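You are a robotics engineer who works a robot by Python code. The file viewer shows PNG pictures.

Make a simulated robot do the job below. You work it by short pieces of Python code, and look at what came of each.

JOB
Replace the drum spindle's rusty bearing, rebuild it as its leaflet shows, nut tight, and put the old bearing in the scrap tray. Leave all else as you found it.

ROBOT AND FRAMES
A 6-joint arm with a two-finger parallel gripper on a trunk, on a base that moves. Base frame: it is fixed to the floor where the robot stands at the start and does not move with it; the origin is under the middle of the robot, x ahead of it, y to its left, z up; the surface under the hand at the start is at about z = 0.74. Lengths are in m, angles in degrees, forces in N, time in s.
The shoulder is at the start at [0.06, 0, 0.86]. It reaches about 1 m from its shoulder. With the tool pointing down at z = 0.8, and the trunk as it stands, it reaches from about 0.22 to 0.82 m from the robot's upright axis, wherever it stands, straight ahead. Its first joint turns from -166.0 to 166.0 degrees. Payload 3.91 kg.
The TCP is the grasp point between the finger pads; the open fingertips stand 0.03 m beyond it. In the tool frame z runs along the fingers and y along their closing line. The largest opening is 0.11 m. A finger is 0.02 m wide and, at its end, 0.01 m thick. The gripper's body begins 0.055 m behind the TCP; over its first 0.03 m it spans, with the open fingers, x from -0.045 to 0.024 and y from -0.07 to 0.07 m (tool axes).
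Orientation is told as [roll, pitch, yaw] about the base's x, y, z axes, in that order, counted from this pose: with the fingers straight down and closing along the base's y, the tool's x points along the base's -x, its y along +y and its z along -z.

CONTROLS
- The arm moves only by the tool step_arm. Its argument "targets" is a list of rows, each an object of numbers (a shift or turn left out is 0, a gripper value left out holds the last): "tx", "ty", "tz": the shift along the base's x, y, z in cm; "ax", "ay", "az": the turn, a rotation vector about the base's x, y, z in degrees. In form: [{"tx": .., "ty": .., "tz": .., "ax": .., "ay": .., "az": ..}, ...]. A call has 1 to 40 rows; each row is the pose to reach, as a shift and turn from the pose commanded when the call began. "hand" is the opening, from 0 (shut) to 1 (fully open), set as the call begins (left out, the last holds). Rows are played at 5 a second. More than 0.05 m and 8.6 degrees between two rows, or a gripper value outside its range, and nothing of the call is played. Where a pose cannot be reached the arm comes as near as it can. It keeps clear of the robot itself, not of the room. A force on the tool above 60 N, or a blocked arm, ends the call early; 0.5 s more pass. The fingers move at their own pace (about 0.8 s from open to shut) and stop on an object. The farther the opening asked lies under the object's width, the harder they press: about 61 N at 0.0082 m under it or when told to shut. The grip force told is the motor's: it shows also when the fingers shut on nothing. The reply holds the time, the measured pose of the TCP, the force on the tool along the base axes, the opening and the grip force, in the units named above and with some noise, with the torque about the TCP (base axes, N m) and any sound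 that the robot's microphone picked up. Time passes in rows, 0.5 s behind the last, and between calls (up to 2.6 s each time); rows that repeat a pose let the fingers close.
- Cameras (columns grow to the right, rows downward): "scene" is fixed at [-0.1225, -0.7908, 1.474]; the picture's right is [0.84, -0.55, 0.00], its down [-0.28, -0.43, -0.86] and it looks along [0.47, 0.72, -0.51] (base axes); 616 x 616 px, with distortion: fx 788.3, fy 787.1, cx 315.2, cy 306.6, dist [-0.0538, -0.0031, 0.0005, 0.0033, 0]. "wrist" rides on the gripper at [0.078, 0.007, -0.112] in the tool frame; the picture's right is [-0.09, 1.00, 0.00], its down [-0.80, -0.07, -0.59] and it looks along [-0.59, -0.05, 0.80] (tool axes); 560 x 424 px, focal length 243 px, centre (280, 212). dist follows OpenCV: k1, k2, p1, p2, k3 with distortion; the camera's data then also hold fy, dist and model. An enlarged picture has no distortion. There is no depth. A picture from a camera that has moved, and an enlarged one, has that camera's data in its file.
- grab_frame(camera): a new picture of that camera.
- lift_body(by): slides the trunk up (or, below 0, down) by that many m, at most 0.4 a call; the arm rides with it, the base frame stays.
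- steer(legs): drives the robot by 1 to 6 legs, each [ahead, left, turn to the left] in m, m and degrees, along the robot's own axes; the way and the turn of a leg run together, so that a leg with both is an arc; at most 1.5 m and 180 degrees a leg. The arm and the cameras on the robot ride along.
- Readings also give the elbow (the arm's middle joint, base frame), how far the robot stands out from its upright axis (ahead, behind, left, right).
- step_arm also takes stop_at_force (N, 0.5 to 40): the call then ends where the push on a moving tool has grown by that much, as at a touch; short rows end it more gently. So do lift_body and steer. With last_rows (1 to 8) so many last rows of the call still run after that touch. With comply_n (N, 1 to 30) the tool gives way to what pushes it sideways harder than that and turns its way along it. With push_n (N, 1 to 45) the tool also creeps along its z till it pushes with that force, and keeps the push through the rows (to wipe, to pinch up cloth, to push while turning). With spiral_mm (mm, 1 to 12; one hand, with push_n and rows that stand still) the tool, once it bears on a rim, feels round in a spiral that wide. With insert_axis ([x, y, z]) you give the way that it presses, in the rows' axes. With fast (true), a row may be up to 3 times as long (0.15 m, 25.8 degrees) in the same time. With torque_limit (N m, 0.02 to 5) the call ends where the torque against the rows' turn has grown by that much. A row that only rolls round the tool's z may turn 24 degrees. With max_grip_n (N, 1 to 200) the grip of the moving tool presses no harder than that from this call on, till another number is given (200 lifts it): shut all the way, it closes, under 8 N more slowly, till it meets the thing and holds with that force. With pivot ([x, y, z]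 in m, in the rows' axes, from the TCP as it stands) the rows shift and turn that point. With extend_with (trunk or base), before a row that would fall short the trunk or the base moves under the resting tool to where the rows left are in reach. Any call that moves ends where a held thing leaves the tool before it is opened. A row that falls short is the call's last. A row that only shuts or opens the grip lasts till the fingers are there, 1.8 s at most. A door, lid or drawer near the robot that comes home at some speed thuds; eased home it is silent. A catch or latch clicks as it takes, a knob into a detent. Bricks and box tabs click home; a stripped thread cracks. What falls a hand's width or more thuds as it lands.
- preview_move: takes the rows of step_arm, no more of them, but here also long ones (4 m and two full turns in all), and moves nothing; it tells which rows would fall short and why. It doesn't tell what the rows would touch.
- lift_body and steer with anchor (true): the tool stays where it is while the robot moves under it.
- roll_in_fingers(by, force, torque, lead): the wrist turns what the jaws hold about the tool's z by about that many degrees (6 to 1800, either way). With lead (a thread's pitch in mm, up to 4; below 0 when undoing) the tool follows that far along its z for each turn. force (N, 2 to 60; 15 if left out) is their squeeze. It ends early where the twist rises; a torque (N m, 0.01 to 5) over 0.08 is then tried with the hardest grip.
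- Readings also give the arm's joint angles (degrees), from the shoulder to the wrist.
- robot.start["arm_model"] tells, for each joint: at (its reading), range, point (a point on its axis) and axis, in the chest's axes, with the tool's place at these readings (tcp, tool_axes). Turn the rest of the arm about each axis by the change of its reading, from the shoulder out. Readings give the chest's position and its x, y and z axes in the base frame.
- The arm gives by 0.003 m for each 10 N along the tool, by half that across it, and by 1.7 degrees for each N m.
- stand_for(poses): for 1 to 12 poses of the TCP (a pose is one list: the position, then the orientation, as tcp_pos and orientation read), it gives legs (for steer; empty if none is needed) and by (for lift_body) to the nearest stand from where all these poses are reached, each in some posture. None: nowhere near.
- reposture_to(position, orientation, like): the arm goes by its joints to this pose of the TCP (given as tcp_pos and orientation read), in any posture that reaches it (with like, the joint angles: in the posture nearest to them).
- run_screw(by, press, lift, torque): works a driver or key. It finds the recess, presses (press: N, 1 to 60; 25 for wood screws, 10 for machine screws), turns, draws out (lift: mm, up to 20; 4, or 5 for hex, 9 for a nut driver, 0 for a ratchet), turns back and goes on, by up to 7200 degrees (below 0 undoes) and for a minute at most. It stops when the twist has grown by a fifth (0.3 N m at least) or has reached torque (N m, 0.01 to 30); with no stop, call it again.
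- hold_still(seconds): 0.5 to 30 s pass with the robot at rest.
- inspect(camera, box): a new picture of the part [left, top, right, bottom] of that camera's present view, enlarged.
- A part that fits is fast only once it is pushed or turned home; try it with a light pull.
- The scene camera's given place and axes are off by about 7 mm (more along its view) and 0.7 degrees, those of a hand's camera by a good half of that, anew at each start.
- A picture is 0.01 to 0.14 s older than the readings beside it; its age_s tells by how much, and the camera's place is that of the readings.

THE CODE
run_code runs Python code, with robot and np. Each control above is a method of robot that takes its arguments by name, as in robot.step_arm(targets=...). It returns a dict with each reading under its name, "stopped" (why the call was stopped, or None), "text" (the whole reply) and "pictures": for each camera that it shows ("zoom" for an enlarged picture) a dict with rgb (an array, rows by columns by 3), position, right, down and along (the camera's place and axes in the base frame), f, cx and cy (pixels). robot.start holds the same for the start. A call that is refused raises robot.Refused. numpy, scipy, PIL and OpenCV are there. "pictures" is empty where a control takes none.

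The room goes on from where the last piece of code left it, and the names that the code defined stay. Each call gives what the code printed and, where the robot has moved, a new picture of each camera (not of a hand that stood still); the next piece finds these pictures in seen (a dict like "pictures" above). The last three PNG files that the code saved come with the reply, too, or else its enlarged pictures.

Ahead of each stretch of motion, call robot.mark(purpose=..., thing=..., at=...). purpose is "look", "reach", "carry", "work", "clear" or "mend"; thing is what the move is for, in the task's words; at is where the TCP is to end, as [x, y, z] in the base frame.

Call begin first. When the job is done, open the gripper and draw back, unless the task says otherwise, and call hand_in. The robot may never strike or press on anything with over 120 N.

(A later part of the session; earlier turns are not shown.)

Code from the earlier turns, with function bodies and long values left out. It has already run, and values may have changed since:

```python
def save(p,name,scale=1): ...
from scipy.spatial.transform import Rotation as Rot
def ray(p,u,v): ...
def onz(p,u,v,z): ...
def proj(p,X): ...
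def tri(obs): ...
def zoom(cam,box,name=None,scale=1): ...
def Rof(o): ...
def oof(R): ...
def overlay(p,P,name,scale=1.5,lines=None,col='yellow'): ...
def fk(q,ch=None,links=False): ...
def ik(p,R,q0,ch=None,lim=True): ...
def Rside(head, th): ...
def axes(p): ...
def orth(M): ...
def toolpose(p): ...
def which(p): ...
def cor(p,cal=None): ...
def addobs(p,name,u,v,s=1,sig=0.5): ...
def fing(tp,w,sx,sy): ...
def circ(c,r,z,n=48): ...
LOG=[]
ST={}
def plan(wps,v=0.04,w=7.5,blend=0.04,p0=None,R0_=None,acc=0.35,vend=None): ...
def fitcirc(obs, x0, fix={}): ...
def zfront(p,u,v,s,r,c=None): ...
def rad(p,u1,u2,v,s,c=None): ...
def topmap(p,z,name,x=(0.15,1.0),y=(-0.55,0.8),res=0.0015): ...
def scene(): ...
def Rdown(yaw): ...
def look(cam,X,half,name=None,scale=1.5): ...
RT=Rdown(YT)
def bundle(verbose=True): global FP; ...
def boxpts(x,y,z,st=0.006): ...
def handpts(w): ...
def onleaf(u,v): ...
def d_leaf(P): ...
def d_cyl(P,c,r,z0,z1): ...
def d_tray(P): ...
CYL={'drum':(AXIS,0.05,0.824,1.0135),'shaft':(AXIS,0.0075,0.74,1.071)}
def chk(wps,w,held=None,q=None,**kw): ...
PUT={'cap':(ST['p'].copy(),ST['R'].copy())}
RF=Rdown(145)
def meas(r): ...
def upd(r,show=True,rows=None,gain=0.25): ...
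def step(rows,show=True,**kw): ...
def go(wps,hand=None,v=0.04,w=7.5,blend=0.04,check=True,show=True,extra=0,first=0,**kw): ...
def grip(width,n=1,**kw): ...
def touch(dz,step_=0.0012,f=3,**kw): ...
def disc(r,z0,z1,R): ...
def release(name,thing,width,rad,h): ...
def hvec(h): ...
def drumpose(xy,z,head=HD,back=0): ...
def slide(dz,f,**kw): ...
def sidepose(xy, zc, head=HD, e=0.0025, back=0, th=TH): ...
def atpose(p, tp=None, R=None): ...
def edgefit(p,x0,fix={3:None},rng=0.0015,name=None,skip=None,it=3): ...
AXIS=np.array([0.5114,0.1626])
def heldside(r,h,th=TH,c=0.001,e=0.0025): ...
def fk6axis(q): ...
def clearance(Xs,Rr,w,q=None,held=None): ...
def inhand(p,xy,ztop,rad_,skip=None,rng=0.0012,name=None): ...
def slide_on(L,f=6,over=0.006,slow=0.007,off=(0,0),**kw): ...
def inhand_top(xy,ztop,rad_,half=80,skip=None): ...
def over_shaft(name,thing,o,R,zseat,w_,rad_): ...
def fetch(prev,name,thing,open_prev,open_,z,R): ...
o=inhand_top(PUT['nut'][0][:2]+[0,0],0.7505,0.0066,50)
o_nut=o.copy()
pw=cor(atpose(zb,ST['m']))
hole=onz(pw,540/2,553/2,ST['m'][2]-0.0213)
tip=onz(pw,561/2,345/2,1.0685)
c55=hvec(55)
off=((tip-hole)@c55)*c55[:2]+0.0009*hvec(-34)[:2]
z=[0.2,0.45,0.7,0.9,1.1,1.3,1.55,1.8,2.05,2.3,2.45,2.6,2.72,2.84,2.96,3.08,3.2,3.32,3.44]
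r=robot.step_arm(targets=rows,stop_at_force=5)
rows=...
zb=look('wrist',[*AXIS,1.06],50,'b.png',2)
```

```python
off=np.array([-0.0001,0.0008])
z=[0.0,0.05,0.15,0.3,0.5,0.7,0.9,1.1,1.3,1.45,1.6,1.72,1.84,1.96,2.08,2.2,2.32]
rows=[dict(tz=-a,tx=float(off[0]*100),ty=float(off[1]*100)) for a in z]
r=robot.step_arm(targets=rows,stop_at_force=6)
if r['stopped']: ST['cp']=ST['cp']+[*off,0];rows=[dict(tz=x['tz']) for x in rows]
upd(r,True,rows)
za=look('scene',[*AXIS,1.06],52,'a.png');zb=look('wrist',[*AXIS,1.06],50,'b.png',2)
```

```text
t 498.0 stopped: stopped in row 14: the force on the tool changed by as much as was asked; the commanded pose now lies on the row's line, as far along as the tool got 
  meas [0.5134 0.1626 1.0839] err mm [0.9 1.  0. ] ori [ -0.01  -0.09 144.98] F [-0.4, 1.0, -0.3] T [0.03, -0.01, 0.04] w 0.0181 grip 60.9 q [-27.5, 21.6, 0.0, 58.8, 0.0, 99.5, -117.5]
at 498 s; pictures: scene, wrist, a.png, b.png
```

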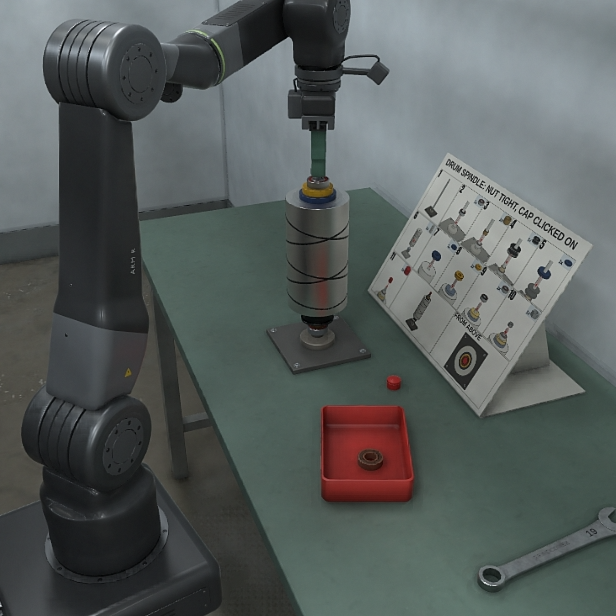

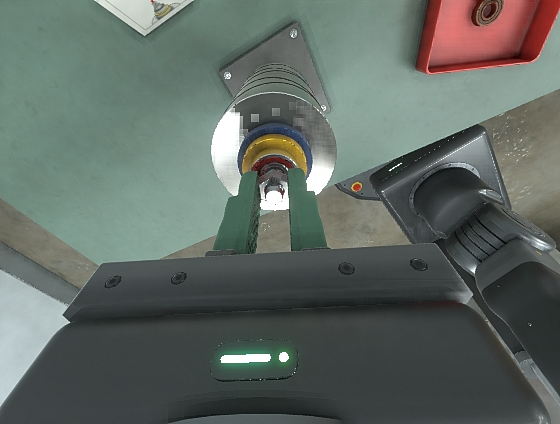

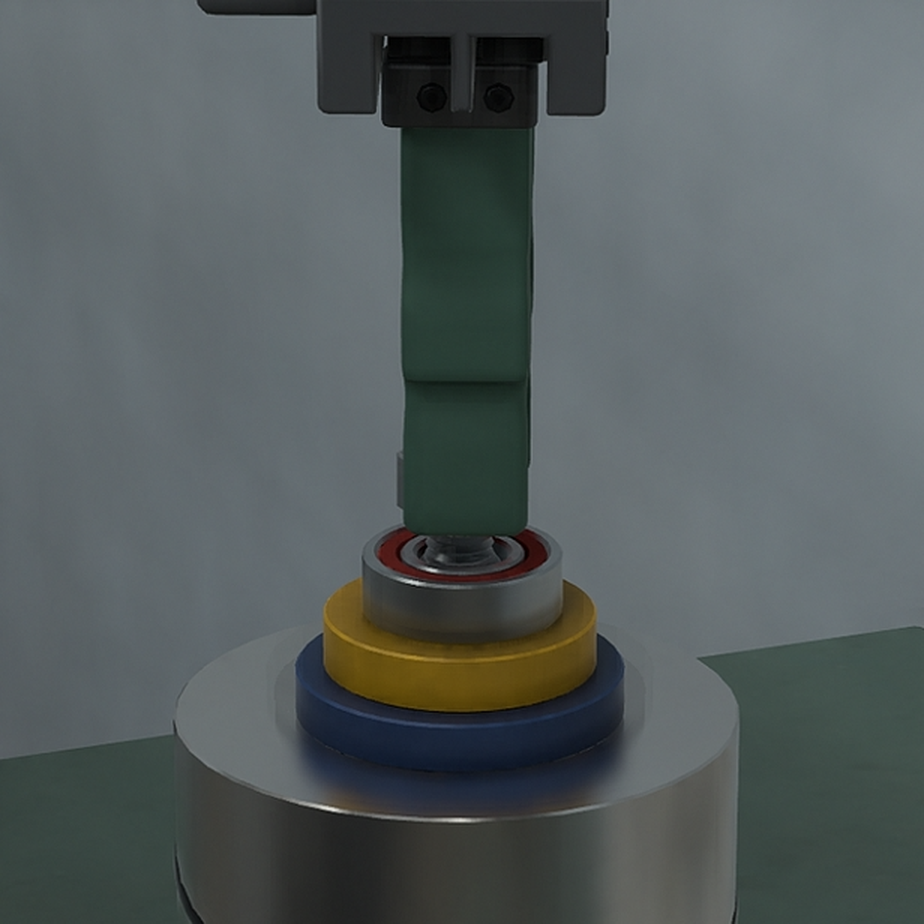

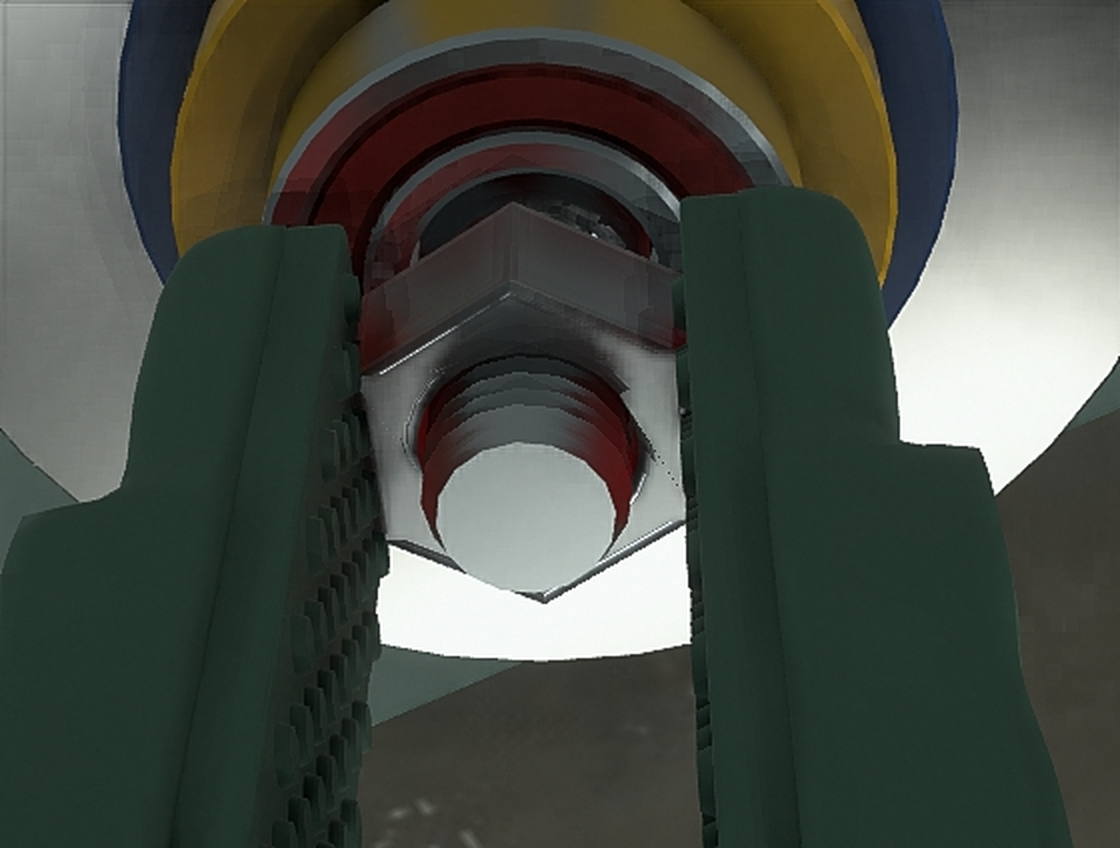

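```python
print(ST['p'], ST['m'], oof(ST['mR']))
look('scene',[*AXIS,1.06],52,'a.png',1.5)
r=robot.grab_frame(camera='wrist')
from PIL import Image
Image.fromarray(r['pictures']['wrist']['rgb']).save('b.png')
print(r['text'])
```

```text
[0.5128 0.1619 1.0839] [0.5134 0.1626 1.0839] [ -0.0099  -0.0875 144.975 ]
taken
at 498 s; pictures: a.png, b.png
```

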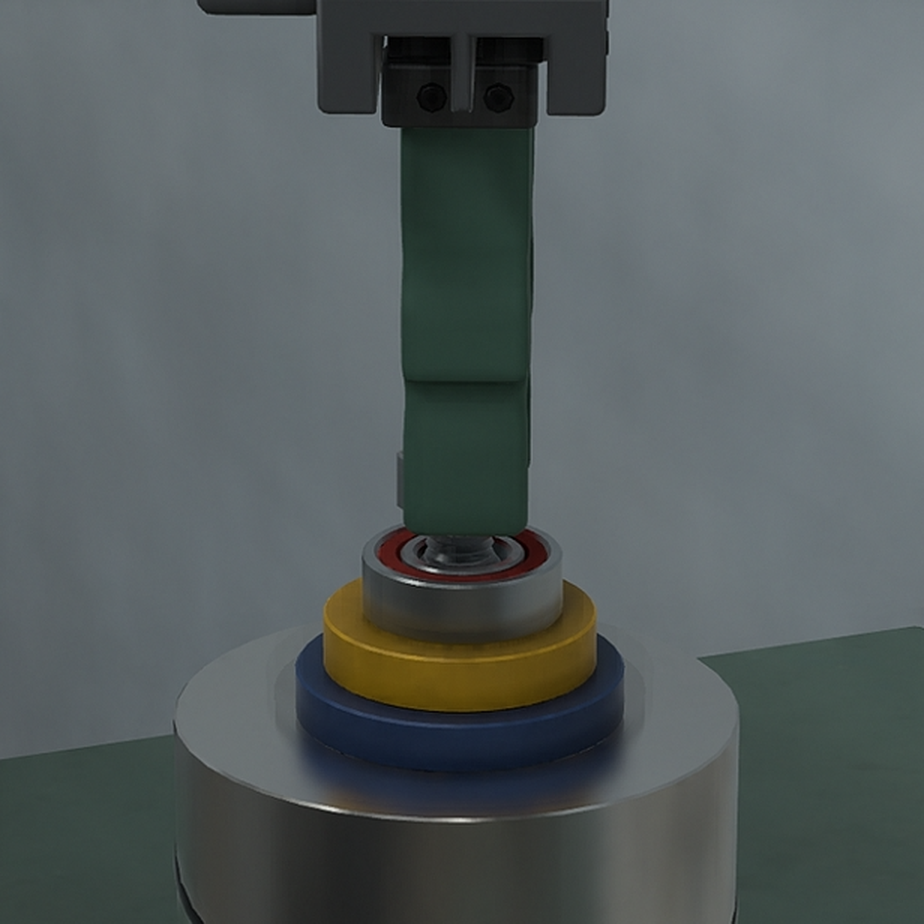

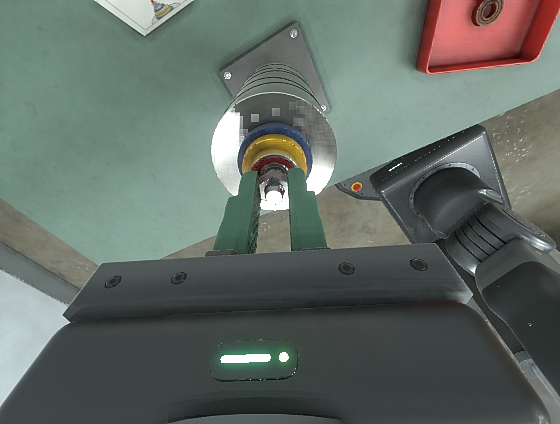

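```python
import inspect as _i
am=robot.start['arm_model']
print(am if not isinstance(am,dict) else {k:(v if k!='joints' else [j['range'] for j in v]) for k,v in am.items()})
rows=[dict(az=-8*i) for i in range(1,16)]
print(robot.preview_move(targets=rows)['text'])
```

```text
{'at': [-15.9, 11.78, 0.0, 87.99, 0.0, 80.23, 15.9], 'range': [[-164.0, 164.0], [-84.0, 118.0], [0.0, 0.0], [2.0, 152.0], [-164.0, 164.0], [-115.0, 115.0], [-172.0, 172.0]], 'point': [[0.0597, -0.0001, -0.1799], [0.0596, -0.0002, 0.0001], [0.0849, 0.007, 0.1264], [0.0968, 0.0104, 0.4313], [0.1978, 0.0392, 0.3625], [0.4477, 0.0427, 0.3211], [0.4477, 0.0427, 0.2511]], 'axis': [[0.0005, 0.0002, -1.0], [-0.274, 0.9617, 0.0001], [0.0, 0.0, 0.0], [-0.274, 0.9617, 0.0001], [0.9479, 0.27, -0.1692], [-0.274, 0.9617, 0.0], [0.0005, 0.0001, -1.0]], 'slides': [False, False, False, False, False, False, False], 'tcp': [0.4478, 0.0427, 0.1161], 'tool_axes': [[-1.0, 0.0, -0.0005], [0.0, 1.0, 0.0001], [0.0005, 0.0001, -1.0]]}
every row is in reach
at 498 s; pictures: scene, wrist
```

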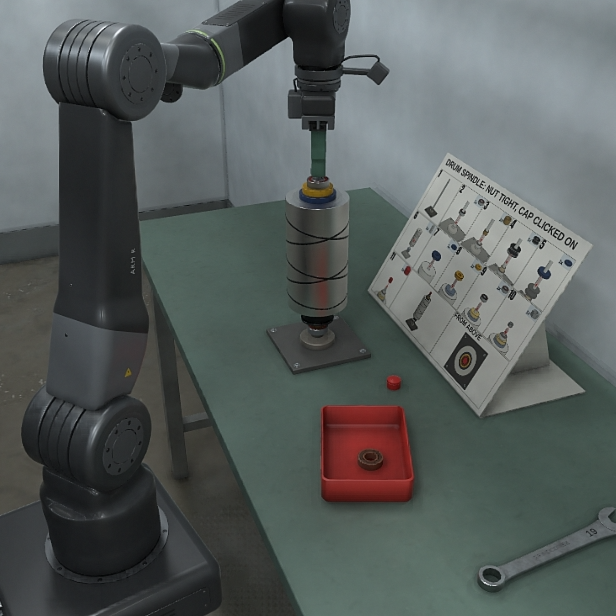

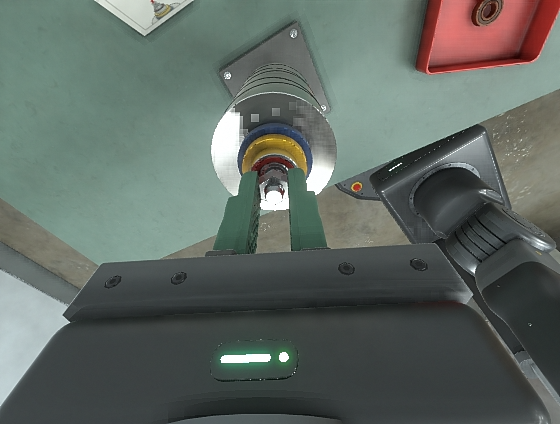

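```python
robot.mark(purpose='work',thing='nut',at=[0.512,0.1626,1.076])
piv=(ST['R']@np.array([-0.0009,0,0]))
rows=[dict(az=-8.0*i,tz=-0.09*i/15) for i in range(1,16)]
r=robot.step_arm(targets=rows,pivot=[float(a) for a in piv],torque_limit=0.6)
upd(r);print(r['text'])
look('scene',[*AXIS,1.06],52,'a.png',1.5)
```

```text
t 501.4 stopped: None 
  meas [0.5104 0.1618 1.0829] err mm [-2.3 -0.1 -1. ] ori [ 0.02 -0.12 24.99] F [-2.5, 1.5, 1.3] T [0.05, 0.04, -0.01] w 0.0181 grip 61.0 q [-27.6, 21.4, 0.0, 59.3, 0.1, 99.4, 2.6]
time_s: 501.4
tcp_pos: [0.5108, 0.1625, 1.082]
orientation: [0.0, 0.0, 25.0]
wrist_force: [-2.5, 1.5, 1.3]
wrist_torque: [0.05, 0.04, -0.01]
gripper_width: 0.0181
grip_force: 61.0
joint angles: [-27.6, 21.4, 0.0, 59.3, 0.1, 99.4, 2.6]
elbow: [0.1559, 0.0522, 1.2777]
joints allow a turn about the tool's z of: [170.0, -170.0]
trunk travel left (down, up): [-0.275, 0.265]
robot x, y, heading: [0.0016, 0.0006, -0.1]
stands out: [0.559, 0.28, 0.28, 0.28]
chest position: [-0.0001, -0.0001, 0.8618]
chest axes: [[1.0, 0.0, -0.0003], [0.0, 1.0, -0.0009], [0.0003, 0.0009, 1.0]]
at 501 s; pictures: scene, wrist, a.png
```

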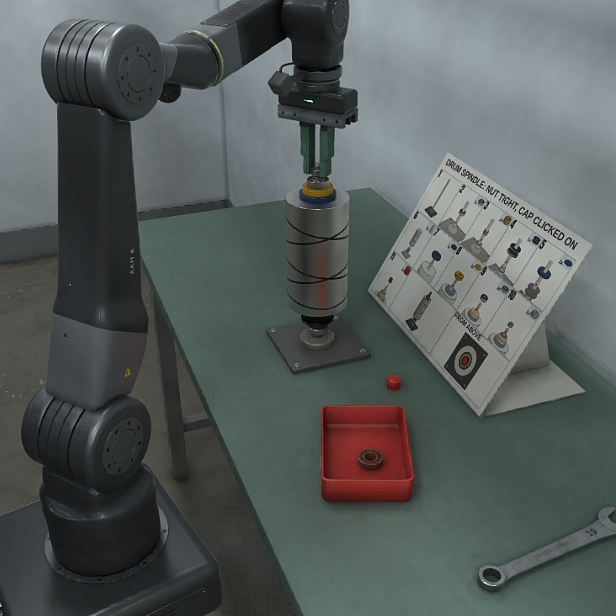

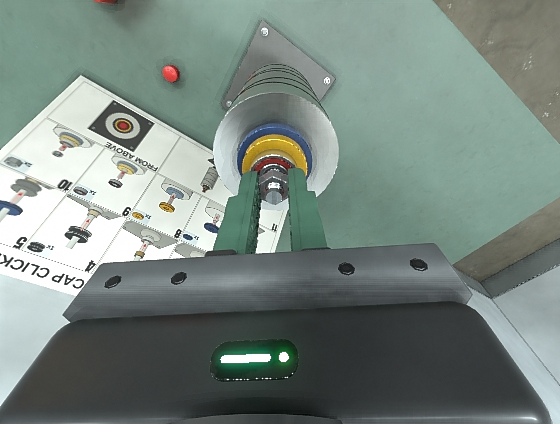

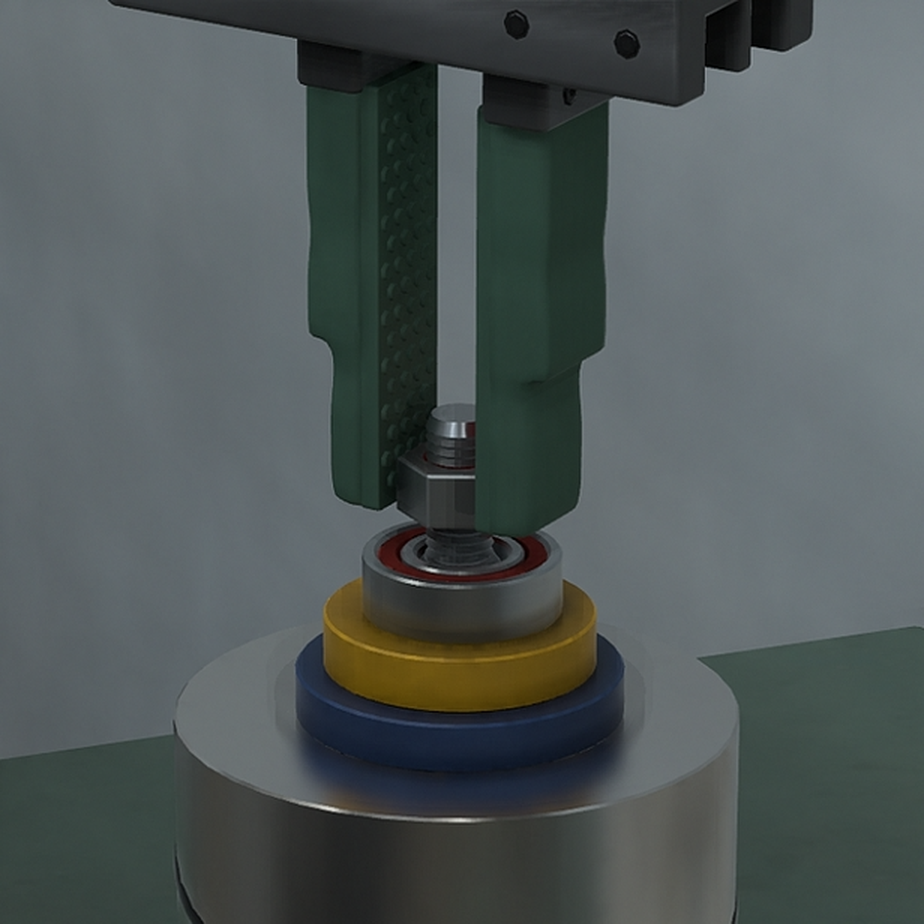

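```python
robot.mark(purpose='work',thing='nut',at=[0.5114,0.1626,1.076])
sh=0.0009*hvec(25)[:2]*100
rows=[{}]+[dict(tx=float(sh[0]),ty=float(sh[1]),az=float(a)) for a in (0,20,40,60,80,100,120)]
r=robot.step_arm(targets=rows,hand=0.027/0.11);upd(r)
r=robot.roll_in_fingers(by=600,lead=1.75,force=20,torque=1.2);upd(r);print(r['text'])
look('scene',[*AXIS,1.06],52,'a.png',1.5)
```

```text
t 503.9 stopped: None 
  meas [0.5107 0.1615 1.0822] err mm [ 0.3 -0.3 -0.7] ori [  0.16  -0.05 145.42] F [-0.3, 0.6, 0.2] T [-0.02, -0.02, 0.01] w 0.0272 grip 0.1 q [-27.6, 21.4, 0.0, 59.3, -0.1, 99.3, -117.7]
t 533.0 stopped: None 
  meas [0.5099 0.1637 1.0795] err mm [-0.8  2.2 -2.7] ori [  0.31  -0.43 -95.33] F [-0.1, -0.2, -0.1] T [0.03, 0.03, -0.03] w 0.0295 grip 0.1 q [-28.0, 21.4, 0.0, 59.8, -0.5, 98.7, 123.2]
   {'mean force': [0.14, -0.25, -0.59], 'fingers rolled': 600.0, 'strokes': 4}
time_s: 533.0
tcp_pos: [0.5106, 0.1647, 1.0791]
orientation: [0.2, -0.4, -95.3]
wrist_force: [-0.1, -0.2, -0.1]
mean force: [0.14, -0.25, -0.59]
wrist_torque: [0.03, 0.03, -0.03]
gripper_width: 0.0295
grip_force: 0.1
joint angles: [-28.0, 21.4, 0.0, 59.8, -0.5, 98.7, 123.2]
elbow: [0.1574, 0.0551, 1.2783]
trunk travel left (down, up): [-0.275, 0.265]
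robot x, y, heading: [0.0016, 0.0006, -0.1]
stands out: [0.568, 0.28, 0.28, 0.28]
chest position: [0.0004, -0.0003, 0.8618]
chest axes: [[1.0, 0.0, -0.0008], [0.0, 1.0, -0.0006], [0.0008, 0.0006, 1.0]]
fingers rolled: 600.0
strokes: 4
at 533 s; pictures: scene, wrist, a.png
```

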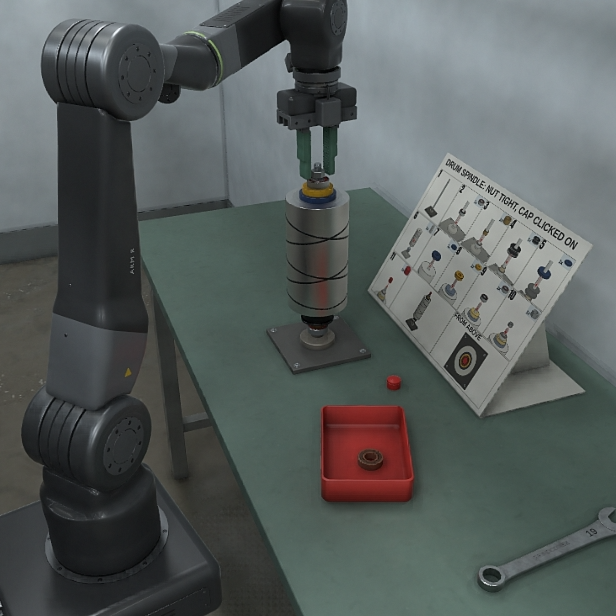

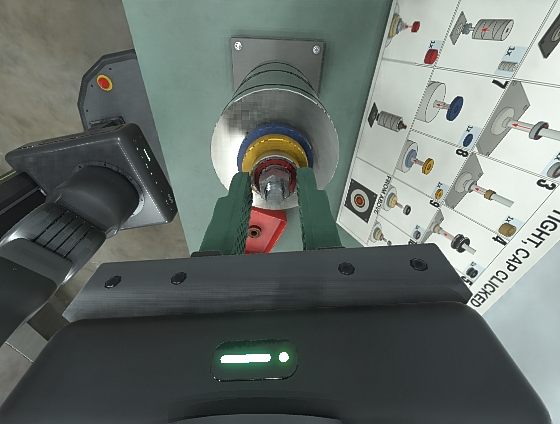

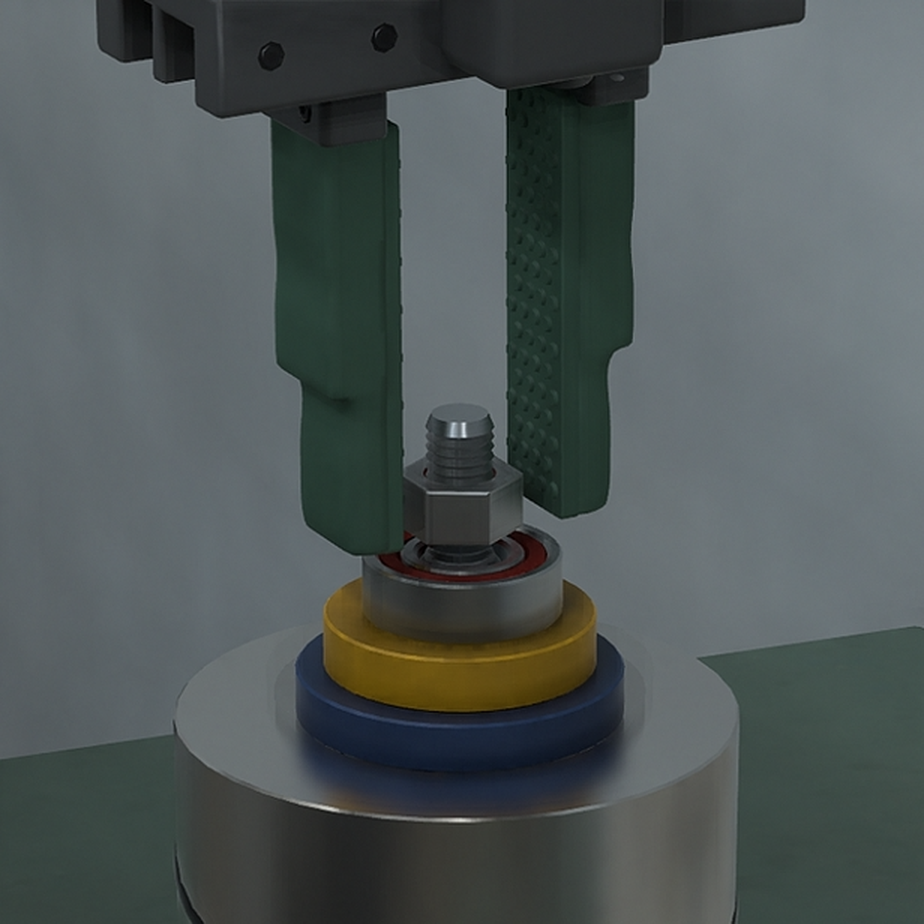

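```python
robot.mark(purpose='work',thing='nut',at=[0.5114,0.1626,1.076])
tgt=np.r_[AXIS,1.0801]
d=(tgt-ST['p'])*100
R0=ST['R'];yaw0=oof(R0)[2]
rows=[]
for k in range(0,12):
    Rk=Rdown(yaw0+k*240/11)
    rv=Rot.from_matrix(Rk@R0.T).as_rotvec(degrees=True)
    rows.append(dict(tx=float(d[0]),ty=float(d[1]),tz=float(d[2]),ax=float(rv[0]),ay=float(rv[1]),az=float(rv[2])))
print(d,yaw0,rows[0],rows[-1])
print(robot.preview_move(targets=rows)['text'])
```

```text
[ 0.1495 -0.1094  0.0621] 0.0 {'tx': 0.14947903857377431, 'ty': -0.10940792454230686, 'tz': 0.06210470355541009, 'ax': 0.12365352626342781, 'ay': 0.5901535665696778, 'az': 95.3325881807899} {'tx': 0.14947903857377431, 'ty': -0.10940792454230686, 'tz': 0.06210470355541009, 'ax': 0.5130294911484959, 'ay': 0.16833962669016478, 'az': -24.66646517002409}
would fall short: row 5, 6, 7, 8, 9, 10, 11 (row 5: joint 6 at its end (1 is at the shoulder); short by 0.003 m and 127.0 degrees; another posture of the arm reaches the last pose; with extend_with the robot looks for a place from which the rows are in reach)
at 533 s; pictures: scene, wrist
```

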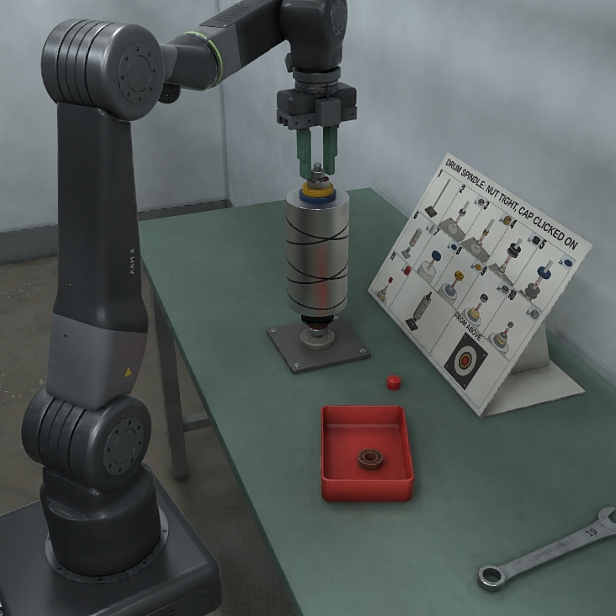

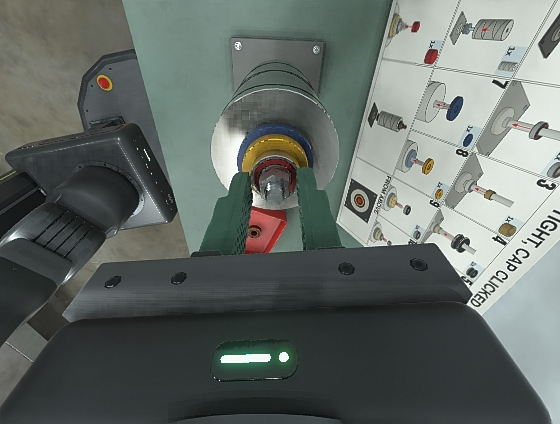

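```python
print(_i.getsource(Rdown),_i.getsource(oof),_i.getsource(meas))
R0=np.diag([-1.,1.,-1.])
print(oof(ST['R']), np.abs(Rdown(145)-RF).max(), np.abs(Rdown(47.3)-RT).max())
Rnow=ST['R'];yaw_now=oof(Rnow)[2]
rows=[]
for k in range(0,12):
    Rk=Rdown(yaw_now+k*240/11)
    rv=Rot.from_matrix(Rk@Rnow.T).as_rotvec(degrees=True)
    rows.append(dict(tx=float(d[0]),ty=float(d[1]),tz=float(d[2]),ax=float(rv[0]),ay=float(rv[1]),az=float(rv[2])))
print(d,yaw_now,rows[0],rows[-1])
print(robot.preview_move(targets=rows)['text'])
```

```text
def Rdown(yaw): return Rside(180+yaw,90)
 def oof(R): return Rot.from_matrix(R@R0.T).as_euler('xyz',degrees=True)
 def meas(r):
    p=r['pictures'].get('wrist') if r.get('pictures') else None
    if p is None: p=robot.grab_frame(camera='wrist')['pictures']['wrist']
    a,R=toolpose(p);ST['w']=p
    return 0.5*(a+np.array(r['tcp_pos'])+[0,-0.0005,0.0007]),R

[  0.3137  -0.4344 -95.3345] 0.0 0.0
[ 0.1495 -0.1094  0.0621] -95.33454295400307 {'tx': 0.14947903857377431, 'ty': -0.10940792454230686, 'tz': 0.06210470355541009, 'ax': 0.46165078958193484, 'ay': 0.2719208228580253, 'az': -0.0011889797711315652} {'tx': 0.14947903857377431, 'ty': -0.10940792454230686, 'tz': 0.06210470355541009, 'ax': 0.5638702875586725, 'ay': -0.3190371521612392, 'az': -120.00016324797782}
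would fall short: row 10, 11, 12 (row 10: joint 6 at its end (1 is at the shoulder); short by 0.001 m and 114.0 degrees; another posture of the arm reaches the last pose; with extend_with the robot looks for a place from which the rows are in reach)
at 533 s; pictures: scene, wrist
```

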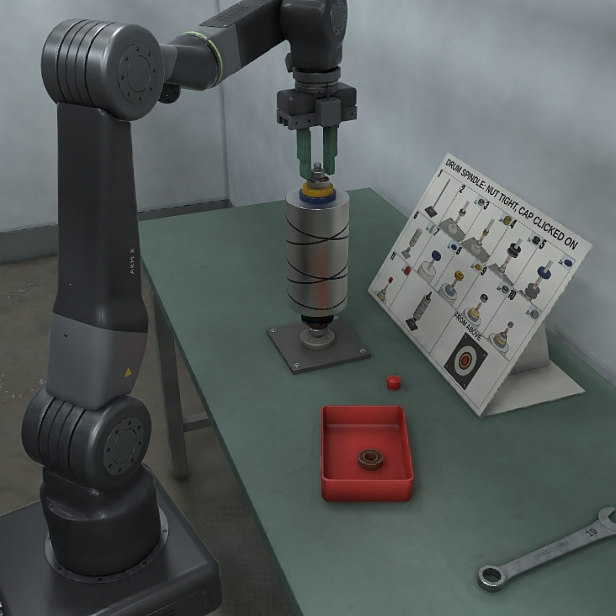

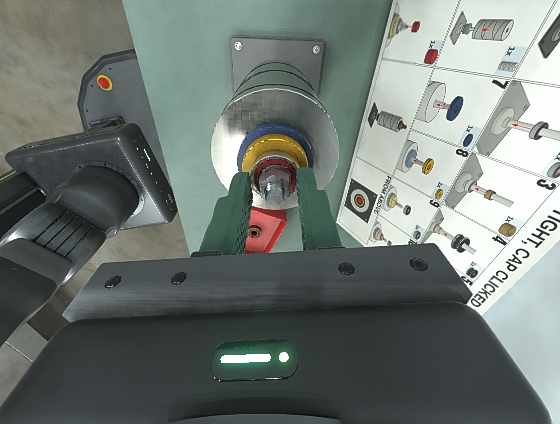

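```python
rows=[]
for k in range(0,12):
    Rk=Rdown(yaw_now+k*240/11)
    rv=Rot.from_matrix(Rk@Rnow.T).as_rotvec(degrees=True)
    if k>2 and rv[2]<0: rv=rv*(1-360/np.linalg.norm(rv))
    rows.append(dict(tx=float(d[0]),ty=float(d[1]),tz=float(d[2]),ax=float(rv[0]),ay=float(rv[1]),az=float(rv[2])))
t=robot.preview_move(targets=rows)['text'];print(t)
if 'every row is in reach' in t:
    robot.mark(purpose='work',thing='nut',at=[0.5114,0.1626,1.076])
    r=robot.step_arm(targets=rows);upd(r)
    look('scene',[*AXIS,1.06],52,'b.png',1.5)
    if r['stopped'] is None and np.linalg.norm(ST['m'][:2]-AXIS)<0.0015:
        r=robot.roll_in_fingers(by=1200,lead=1.75,force=20,torque=1.2);upd(r);print(r['text'])
        look('scene',[*AXIS,1.06],52,'a.png',1.5)
```

```text
every row is in reach
t 535.9 stopped: None 
  meas [0.5123 0.1623 1.0808] err mm [ 2.4 -1.4  1.3] ori [  0.09   0.13 144.94] F [0.2, -0.2, 0.5] T [-0.02, 0.02, -0.02] w 0.0295 grip 0.1 q [-27.6, 21.6, 0.0, 59.3, -0.2, 99.0, -117.4]
t 601.2 stopped: the twist at the wrist rose to the torque asked for 
  meas [0.5111 0.1627 1.0776] err mm [-1.2  0.4 -3.2] ori [ 0.02 -0.3  20.81] F [0.3, -0.3, 0.8] T [-0.02, 0.01, 0.03] w 0.0303 grip 0.0 q [-27.7, 21.4, 0.0, 60.1, 0.0, 98.3, 6.9]
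   {'mean force': [-0.12, -0.04, -0.17], 'fingers rolled': 823.0, 'strokes': 8}
time_s: 601.2
tcp_pos: [0.5109, 0.1627, 1.0772]
orientation: [0.0, -0.2, 20.8]
wrist_force: [0.3, -0.3, 0.8]
mean force: [-0.12, -0.04, -0.17]
wrist_torque: [-0.02, 0.01, 0.03]
gripper_width: 0.0303
grip_force: 0.0
joint angles: [-27.7, 21.4, 0.0, 60.1, 0.0, 98.3, 6.9]
elbow: [0.1587, 0.0519, 1.2803]
trunk travel left (down, up): [-0.275, 0.265]
robot x, y, heading: [0.0016, 0.0006, -0.1]
stands out: [0.559, 0.28, 0.28, 0.28]
chest position: [0.0004, -0.0003, 0.8618]
chest axes: [[1.0, 0.0, -0.0008], [0.0, 1.0, -0.0006], [0.0008, 0.0006, 1.0]]
fingers rolled: 823.0
strokes: 8
stopped: the twist at the wrist rose to the torque asked for
at 601 s; pictures: scene, wrist, b.png, a.png
```

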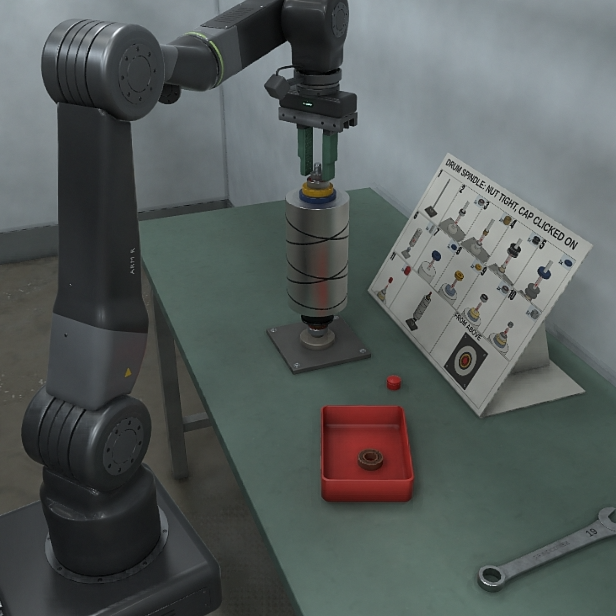

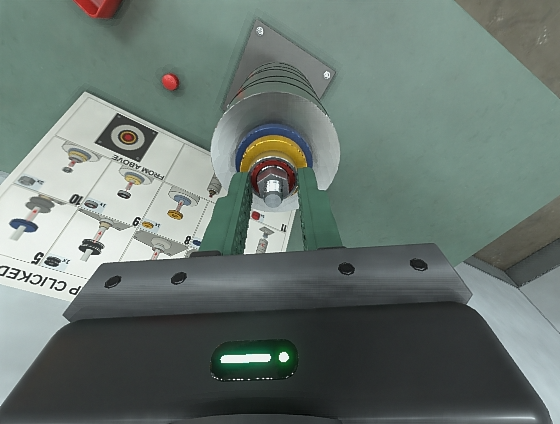

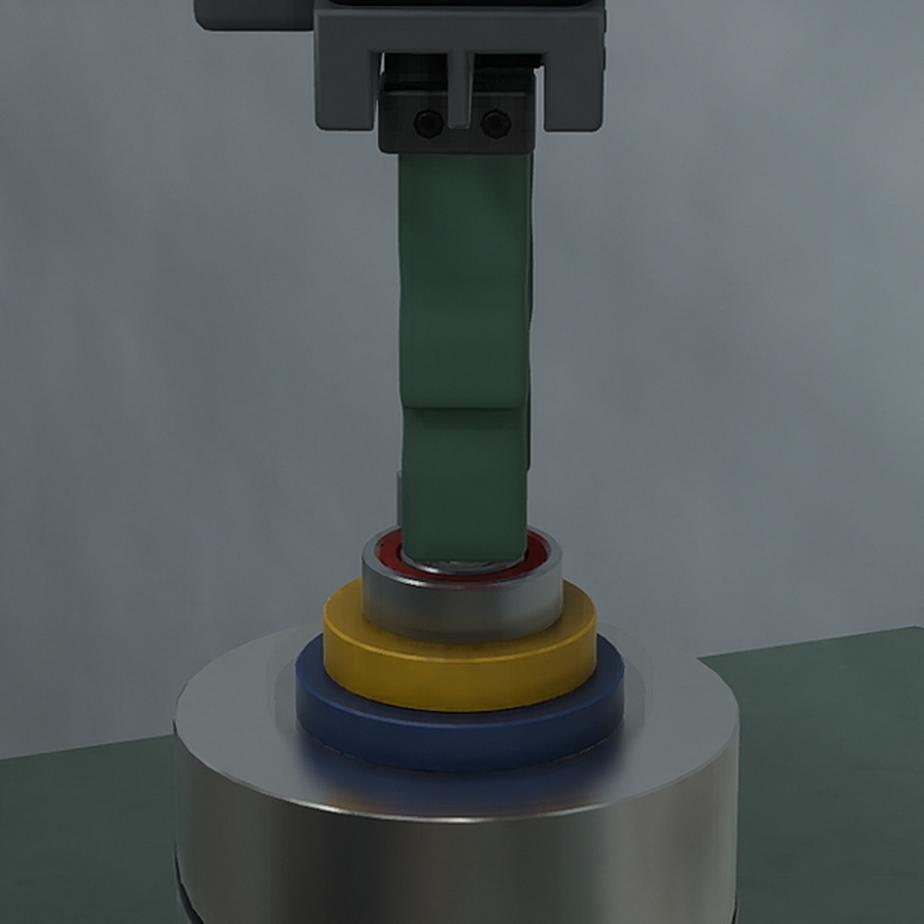

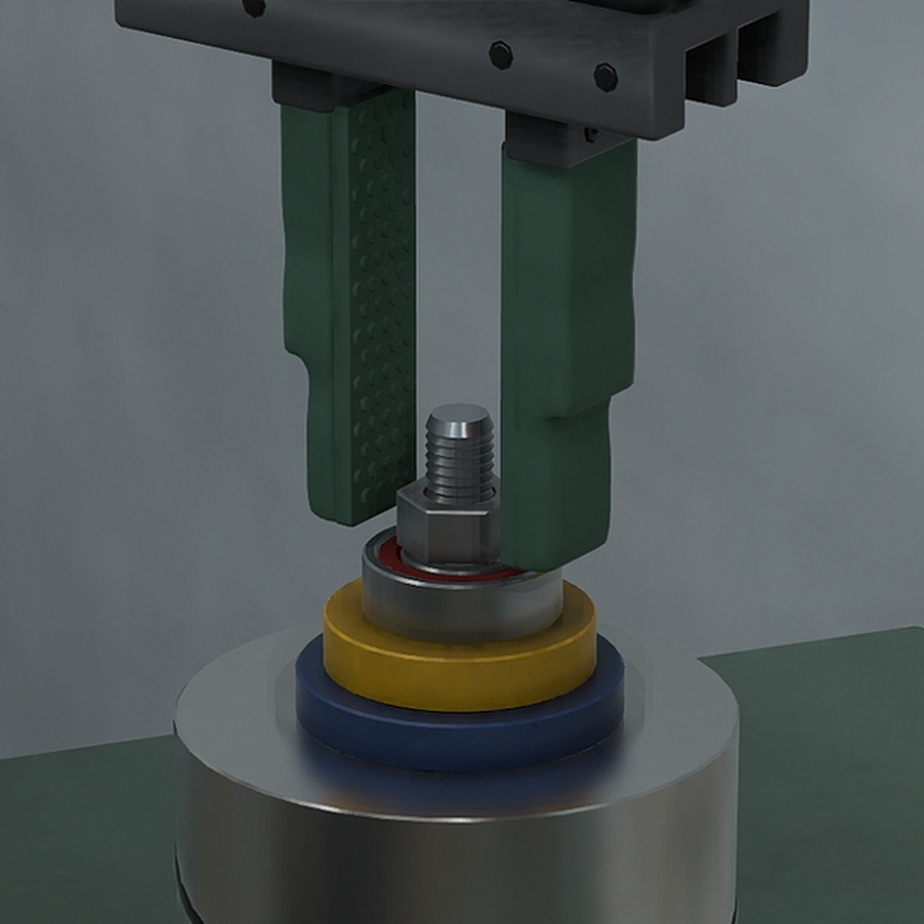

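```python
zoom('scene',[365,145,590,420],'a.png',1.5)
zoom('wrist',[0,90,240,300],'b.png',1.5)
for i,l in enumerate(LOG[:14]):
    print(i,l.get('time_s'),l.get('tcp_pos'),l.get('orientation'),'T',l.get('wrist_torque'),'w',l.get('gripper_width'),'|',(l.get('stopped') or '')[:110],{k:v for k,v in l.items() if k in('fingers rolled','strokes','heard','sound')})
```

```text
0 2.1 [0.4552, 0.0903, 1.1763] [-0.1, 0.1, 0.0] T [-0.03, 0.0, -0.01] w 0.1099 |  {}
1 5.3 [0.5114, 0.1617, 1.1141] [0.2, 0.1, 47.2] T [-0.01, -0.01, -0.02] w 0.0402 |  {}
2 6.5 [0.512, 0.1627, 1.0892] [0.1, 0.0, 47.2] T [0.0, 0.0, 0.0] w 0.0402 |  {}
3 7.5 [0.5116, 0.1645, 1.0892] [-0.1, 0.4, 47.6] T [-0.08, -0.05, -0.01] w 0.0204 |  {}
4 9.4 [0.511, 0.165, 1.1247] [0.1, 0.4, 47.6] T [0.0, -0.03, 0.0] w 0.0204 |  {'heard': 'pop'}
5 12.7 [0.5451, -0.0042, 0.7802] [-0.1, -0.2, 47.1] T [0.02, -0.01, 0.0] w 0.0204 |  {}
6 15.1 [0.5441, -0.0032, 0.7721] [0.0, -0.2, 47.1] T [0.0, -0.01, 0.0] w 0.0204 | stopped in row 9: the force on the tool changed by as much as was asked; the commanded pose now lies on the ro {}
7 15.8 [0.5444, -0.0042, 0.7699] [0.0, -0.1, 47.1] T [-0.05, 0.0, -0.02] w 0.0345 |  {}
8 19.4 [0.51, 0.1636, 1.0951] [-0.2, 0.2, 47.4] T [-0.02, 0.01, -0.04] w 0.0345 |  {}
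9 20.6 [0.5111, 0.1641, 1.0742] [-0.1, 0.2, 47.4] T [-0.01, 0.02, -0.02] w 0.0345 |  {}
10 21.4 [0.5111, 0.1638, 1.0746] [-0.2, 0.2, 47.4] T [-0.02, -0.01, -0.04] w 0.0179 |  {}
11 22.8 [0.511, 0.1637, 1.0746] [-0.2, 0.3, 48.8] T [0.04, -0.04, -0.03] w 0.0179 | stopped in row 3: the torque grew by the amount asked; the commanded pose is now the measured one {}
12 26.4 [0.5108, 0.1636, 1.0747] [-0.3, 0.1, 79.0] T [0.0, -0.03, -0.07] w 0.018 |  {}
13 81.2 [0.5115, 0.1644, 1.079] [-0.4, -0.1, 79.4] T [0.02, 0.02, 0.01] w 0.0294 |  {'fingers rolled': -720.0, 'strokes': 6}
at 601 s; pictures: a.png, b.png
```

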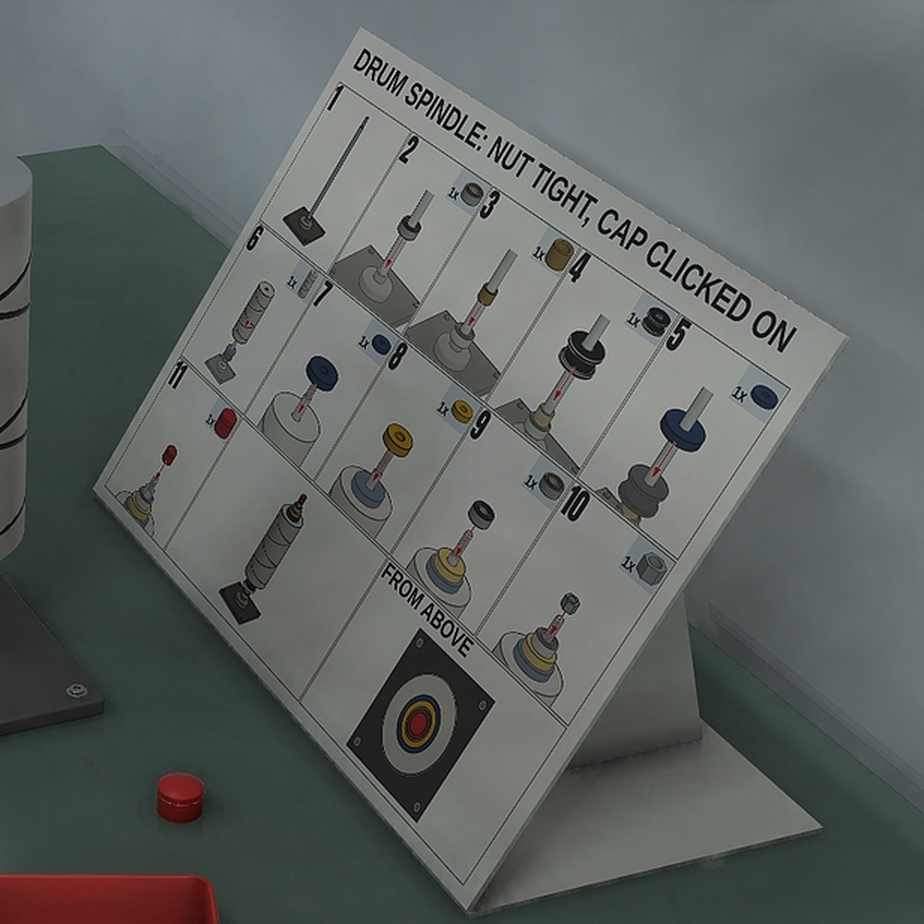

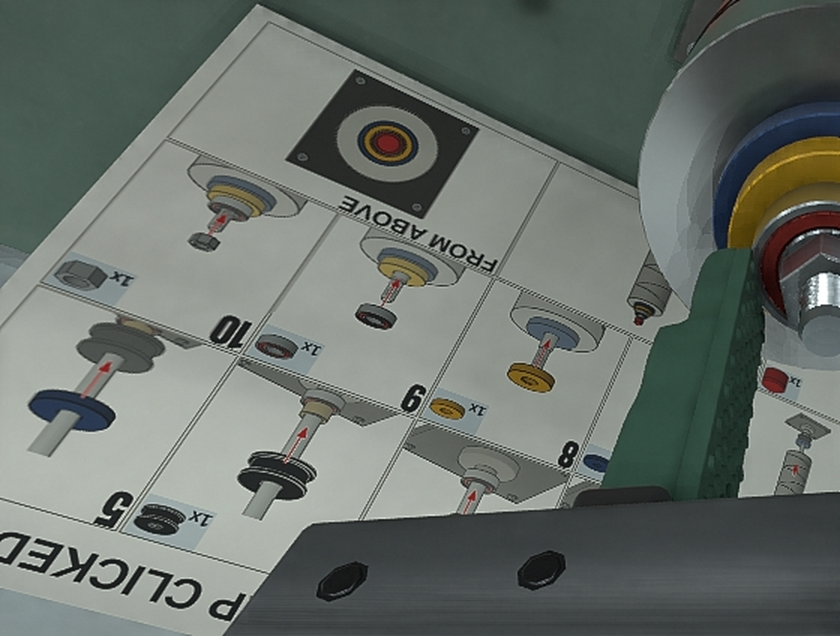

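```python
robot.mark(purpose='work',thing='nut',at=[0.5112,0.1627,1.0765])
r=robot.step_arm(targets=[dict(az=2.6,tz=-0.1)]*4,hand=0.0);upd(r)
T0=r['wrist_torque'][2];print('T0',T0)
lim=float(np.clip(1.7-max(T0,0),0.5,1.7))
rows=[dict(az=-1.5*i) for i in range(1,21)]
r=robot.step_arm(targets=rows,torque_limit=lim);upd(r);print(r['text'])
look('scene',[*AXIS,1.06],52,'a.png',1.5)
```

```text
t 602.1 stopped: None 
  meas [0.5114 0.1627 1.0767] err mm [ 0.4  0.  -0.8] ori [ 0.06 -0.29 23.1 ] F [0.2, 0.0, -0.5] T [0.0, 0.03, -0.11] w 0.018 grip 61.2 q [-27.7, 21.4, 0.0, 60.1, 0.0, 98.3, 4.5]
   {'mean force': [-0.02, 0.24, 0.53]}
T0 -0.11
t 607.2 stopped: None 
  meas [0.5116 0.1624 1.0769] err mm [ 0.1 -0.3  0.2] ori [ 0.1  -0.1  -5.73] F [-0.7, 0.4, -0.3] T [-0.01, -0.01, 0.45] w 0.0205 grip 60.4 q [-27.6, 21.5, 0.0, 60.0, 0.1, 98.4, 33.4]
time_s: 607.2
tcp_pos: [0.5117, 0.1628, 1.0761]
orientation: [0.1, 0.0, -5.7]
wrist_force: [-0.7, 0.4, -0.3]
wrist_torque: [-0.01, -0.01, 0.45]
gripper_width: 0.0205
grip_force: 60.4
joint angles: [-27.6, 21.5, 0.0, 60.0, 0.1, 98.4, 33.4]
elbow: [0.1548, 0.0486, 1.2775]
joints allow a turn about the tool's z of: [130.0, -200.0]
trunk travel left (down, up): [-0.275, 0.265]
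robot x, y, heading: [0.0016, 0.0006, -0.1]
stands out: [0.56, 0.28, 0.28, 0.28]
chest position: [0.0004, -0.0002, 0.8617]
chest axes: [[1.0, 0.0, -0.0008], [0.0, 1.0, -0.0006], [0.0008, 0.0006, 1.0]]
at 607 s; pictures: scene, wrist, a.png
```

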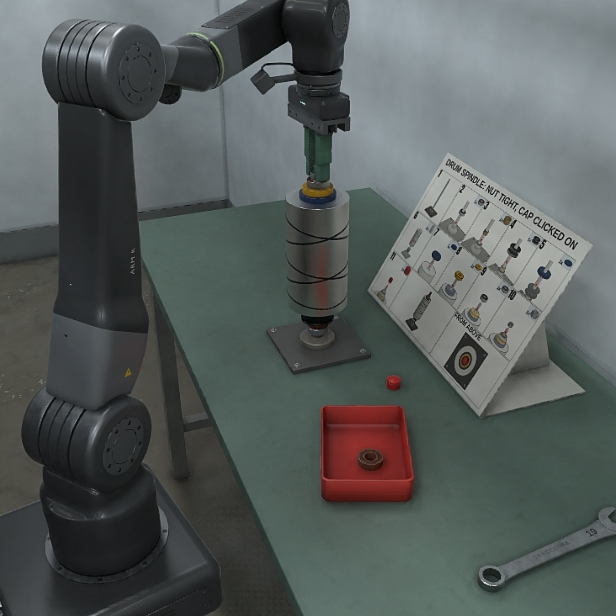

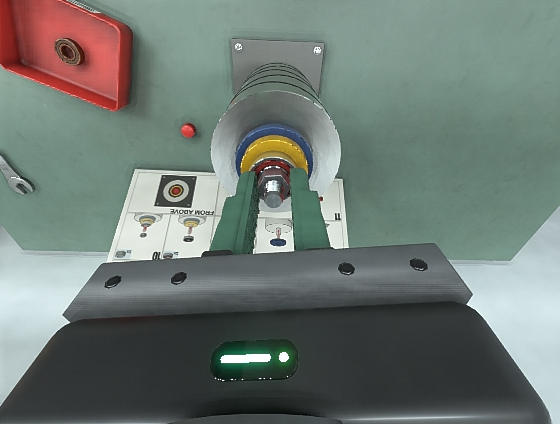

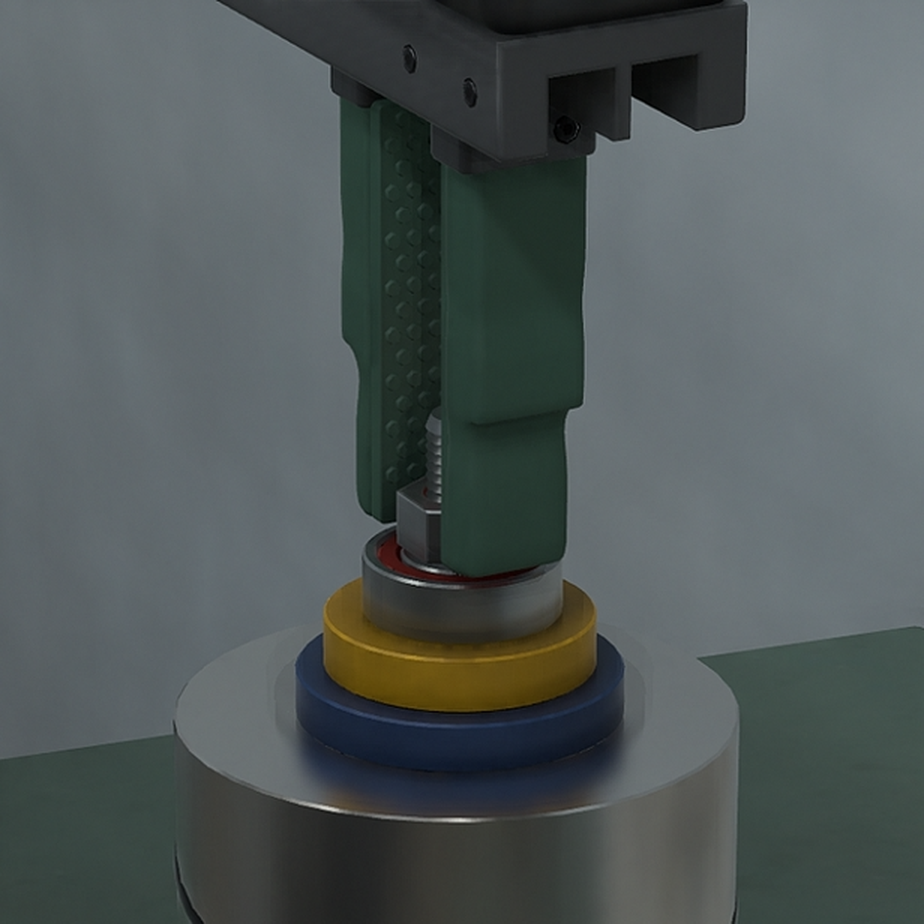

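```python
print(PUT['cap'],list(CYL))
r=fetch('nut','cap','cap',0.034,0.036,0.7725,RT)
p=look('wrist',[*PUT['cap'][0][:2],0.7575],70,'b.png',1.5)
look('scene',[*AXIS,1.06],52,'a.png',1.5)
look('scene',[*PUT['cap'][0][:2],0.76],40,'c.png',1.2)
```

```text
(array([ 0.5454, -0.0041,  0.7725]), array([[-0.6806, -0.7326,  0.0029],
       [-0.7326,  0.6806,  0.0044],
       [-0.0052,  0.0008, -1.    ]])) ['shaft', 'cap', 'boss', 'stack', 'drum']
t 608.1 stopped: None 
  meas [0.5104 0.1623 1.0761] err mm [-1.2 -0.1 -0.8] ori [-0.22 -0.37 -6.78] F [0.0, 0.5, 0.1] T [-0.01, 0.01, 0.04] w 0.0346 grip 0.0 q [-27.9, 21.3, 0.0, 60.4, -0.4, 98.0, 34.6]
   {'mean force': [-0.1, -0.07, -0.37]}
21 rows
clear mm: {'finger-table': 2, 'finger-cap': 6, 'finger-shaft': 9, 'fore-drum': 11, 'finger-drum': 45} 
 q min [-28.  22.   0.  49.  -0.  54. -40.   0.] max [ -7.2  37.4   0.   89.    0.  108.6  33.5   0. ]
t 612.9 stopped: None 
  meas [ 0.5463 -0.0037  0.7727] err mm [0.9 0.4 0.2] ori [ 0.15 -0.23 46.52] F [0.2, 0.8, -0.3] T [0.02, 0.01, -0.03] w 0.0355 grip 0.1 q [-7.2, 37.2, 0.0, 89.1, 0.3, 53.5, -39.4]
at 613 s; pictures: scene, wrist, b.png, a.png, c.png
```

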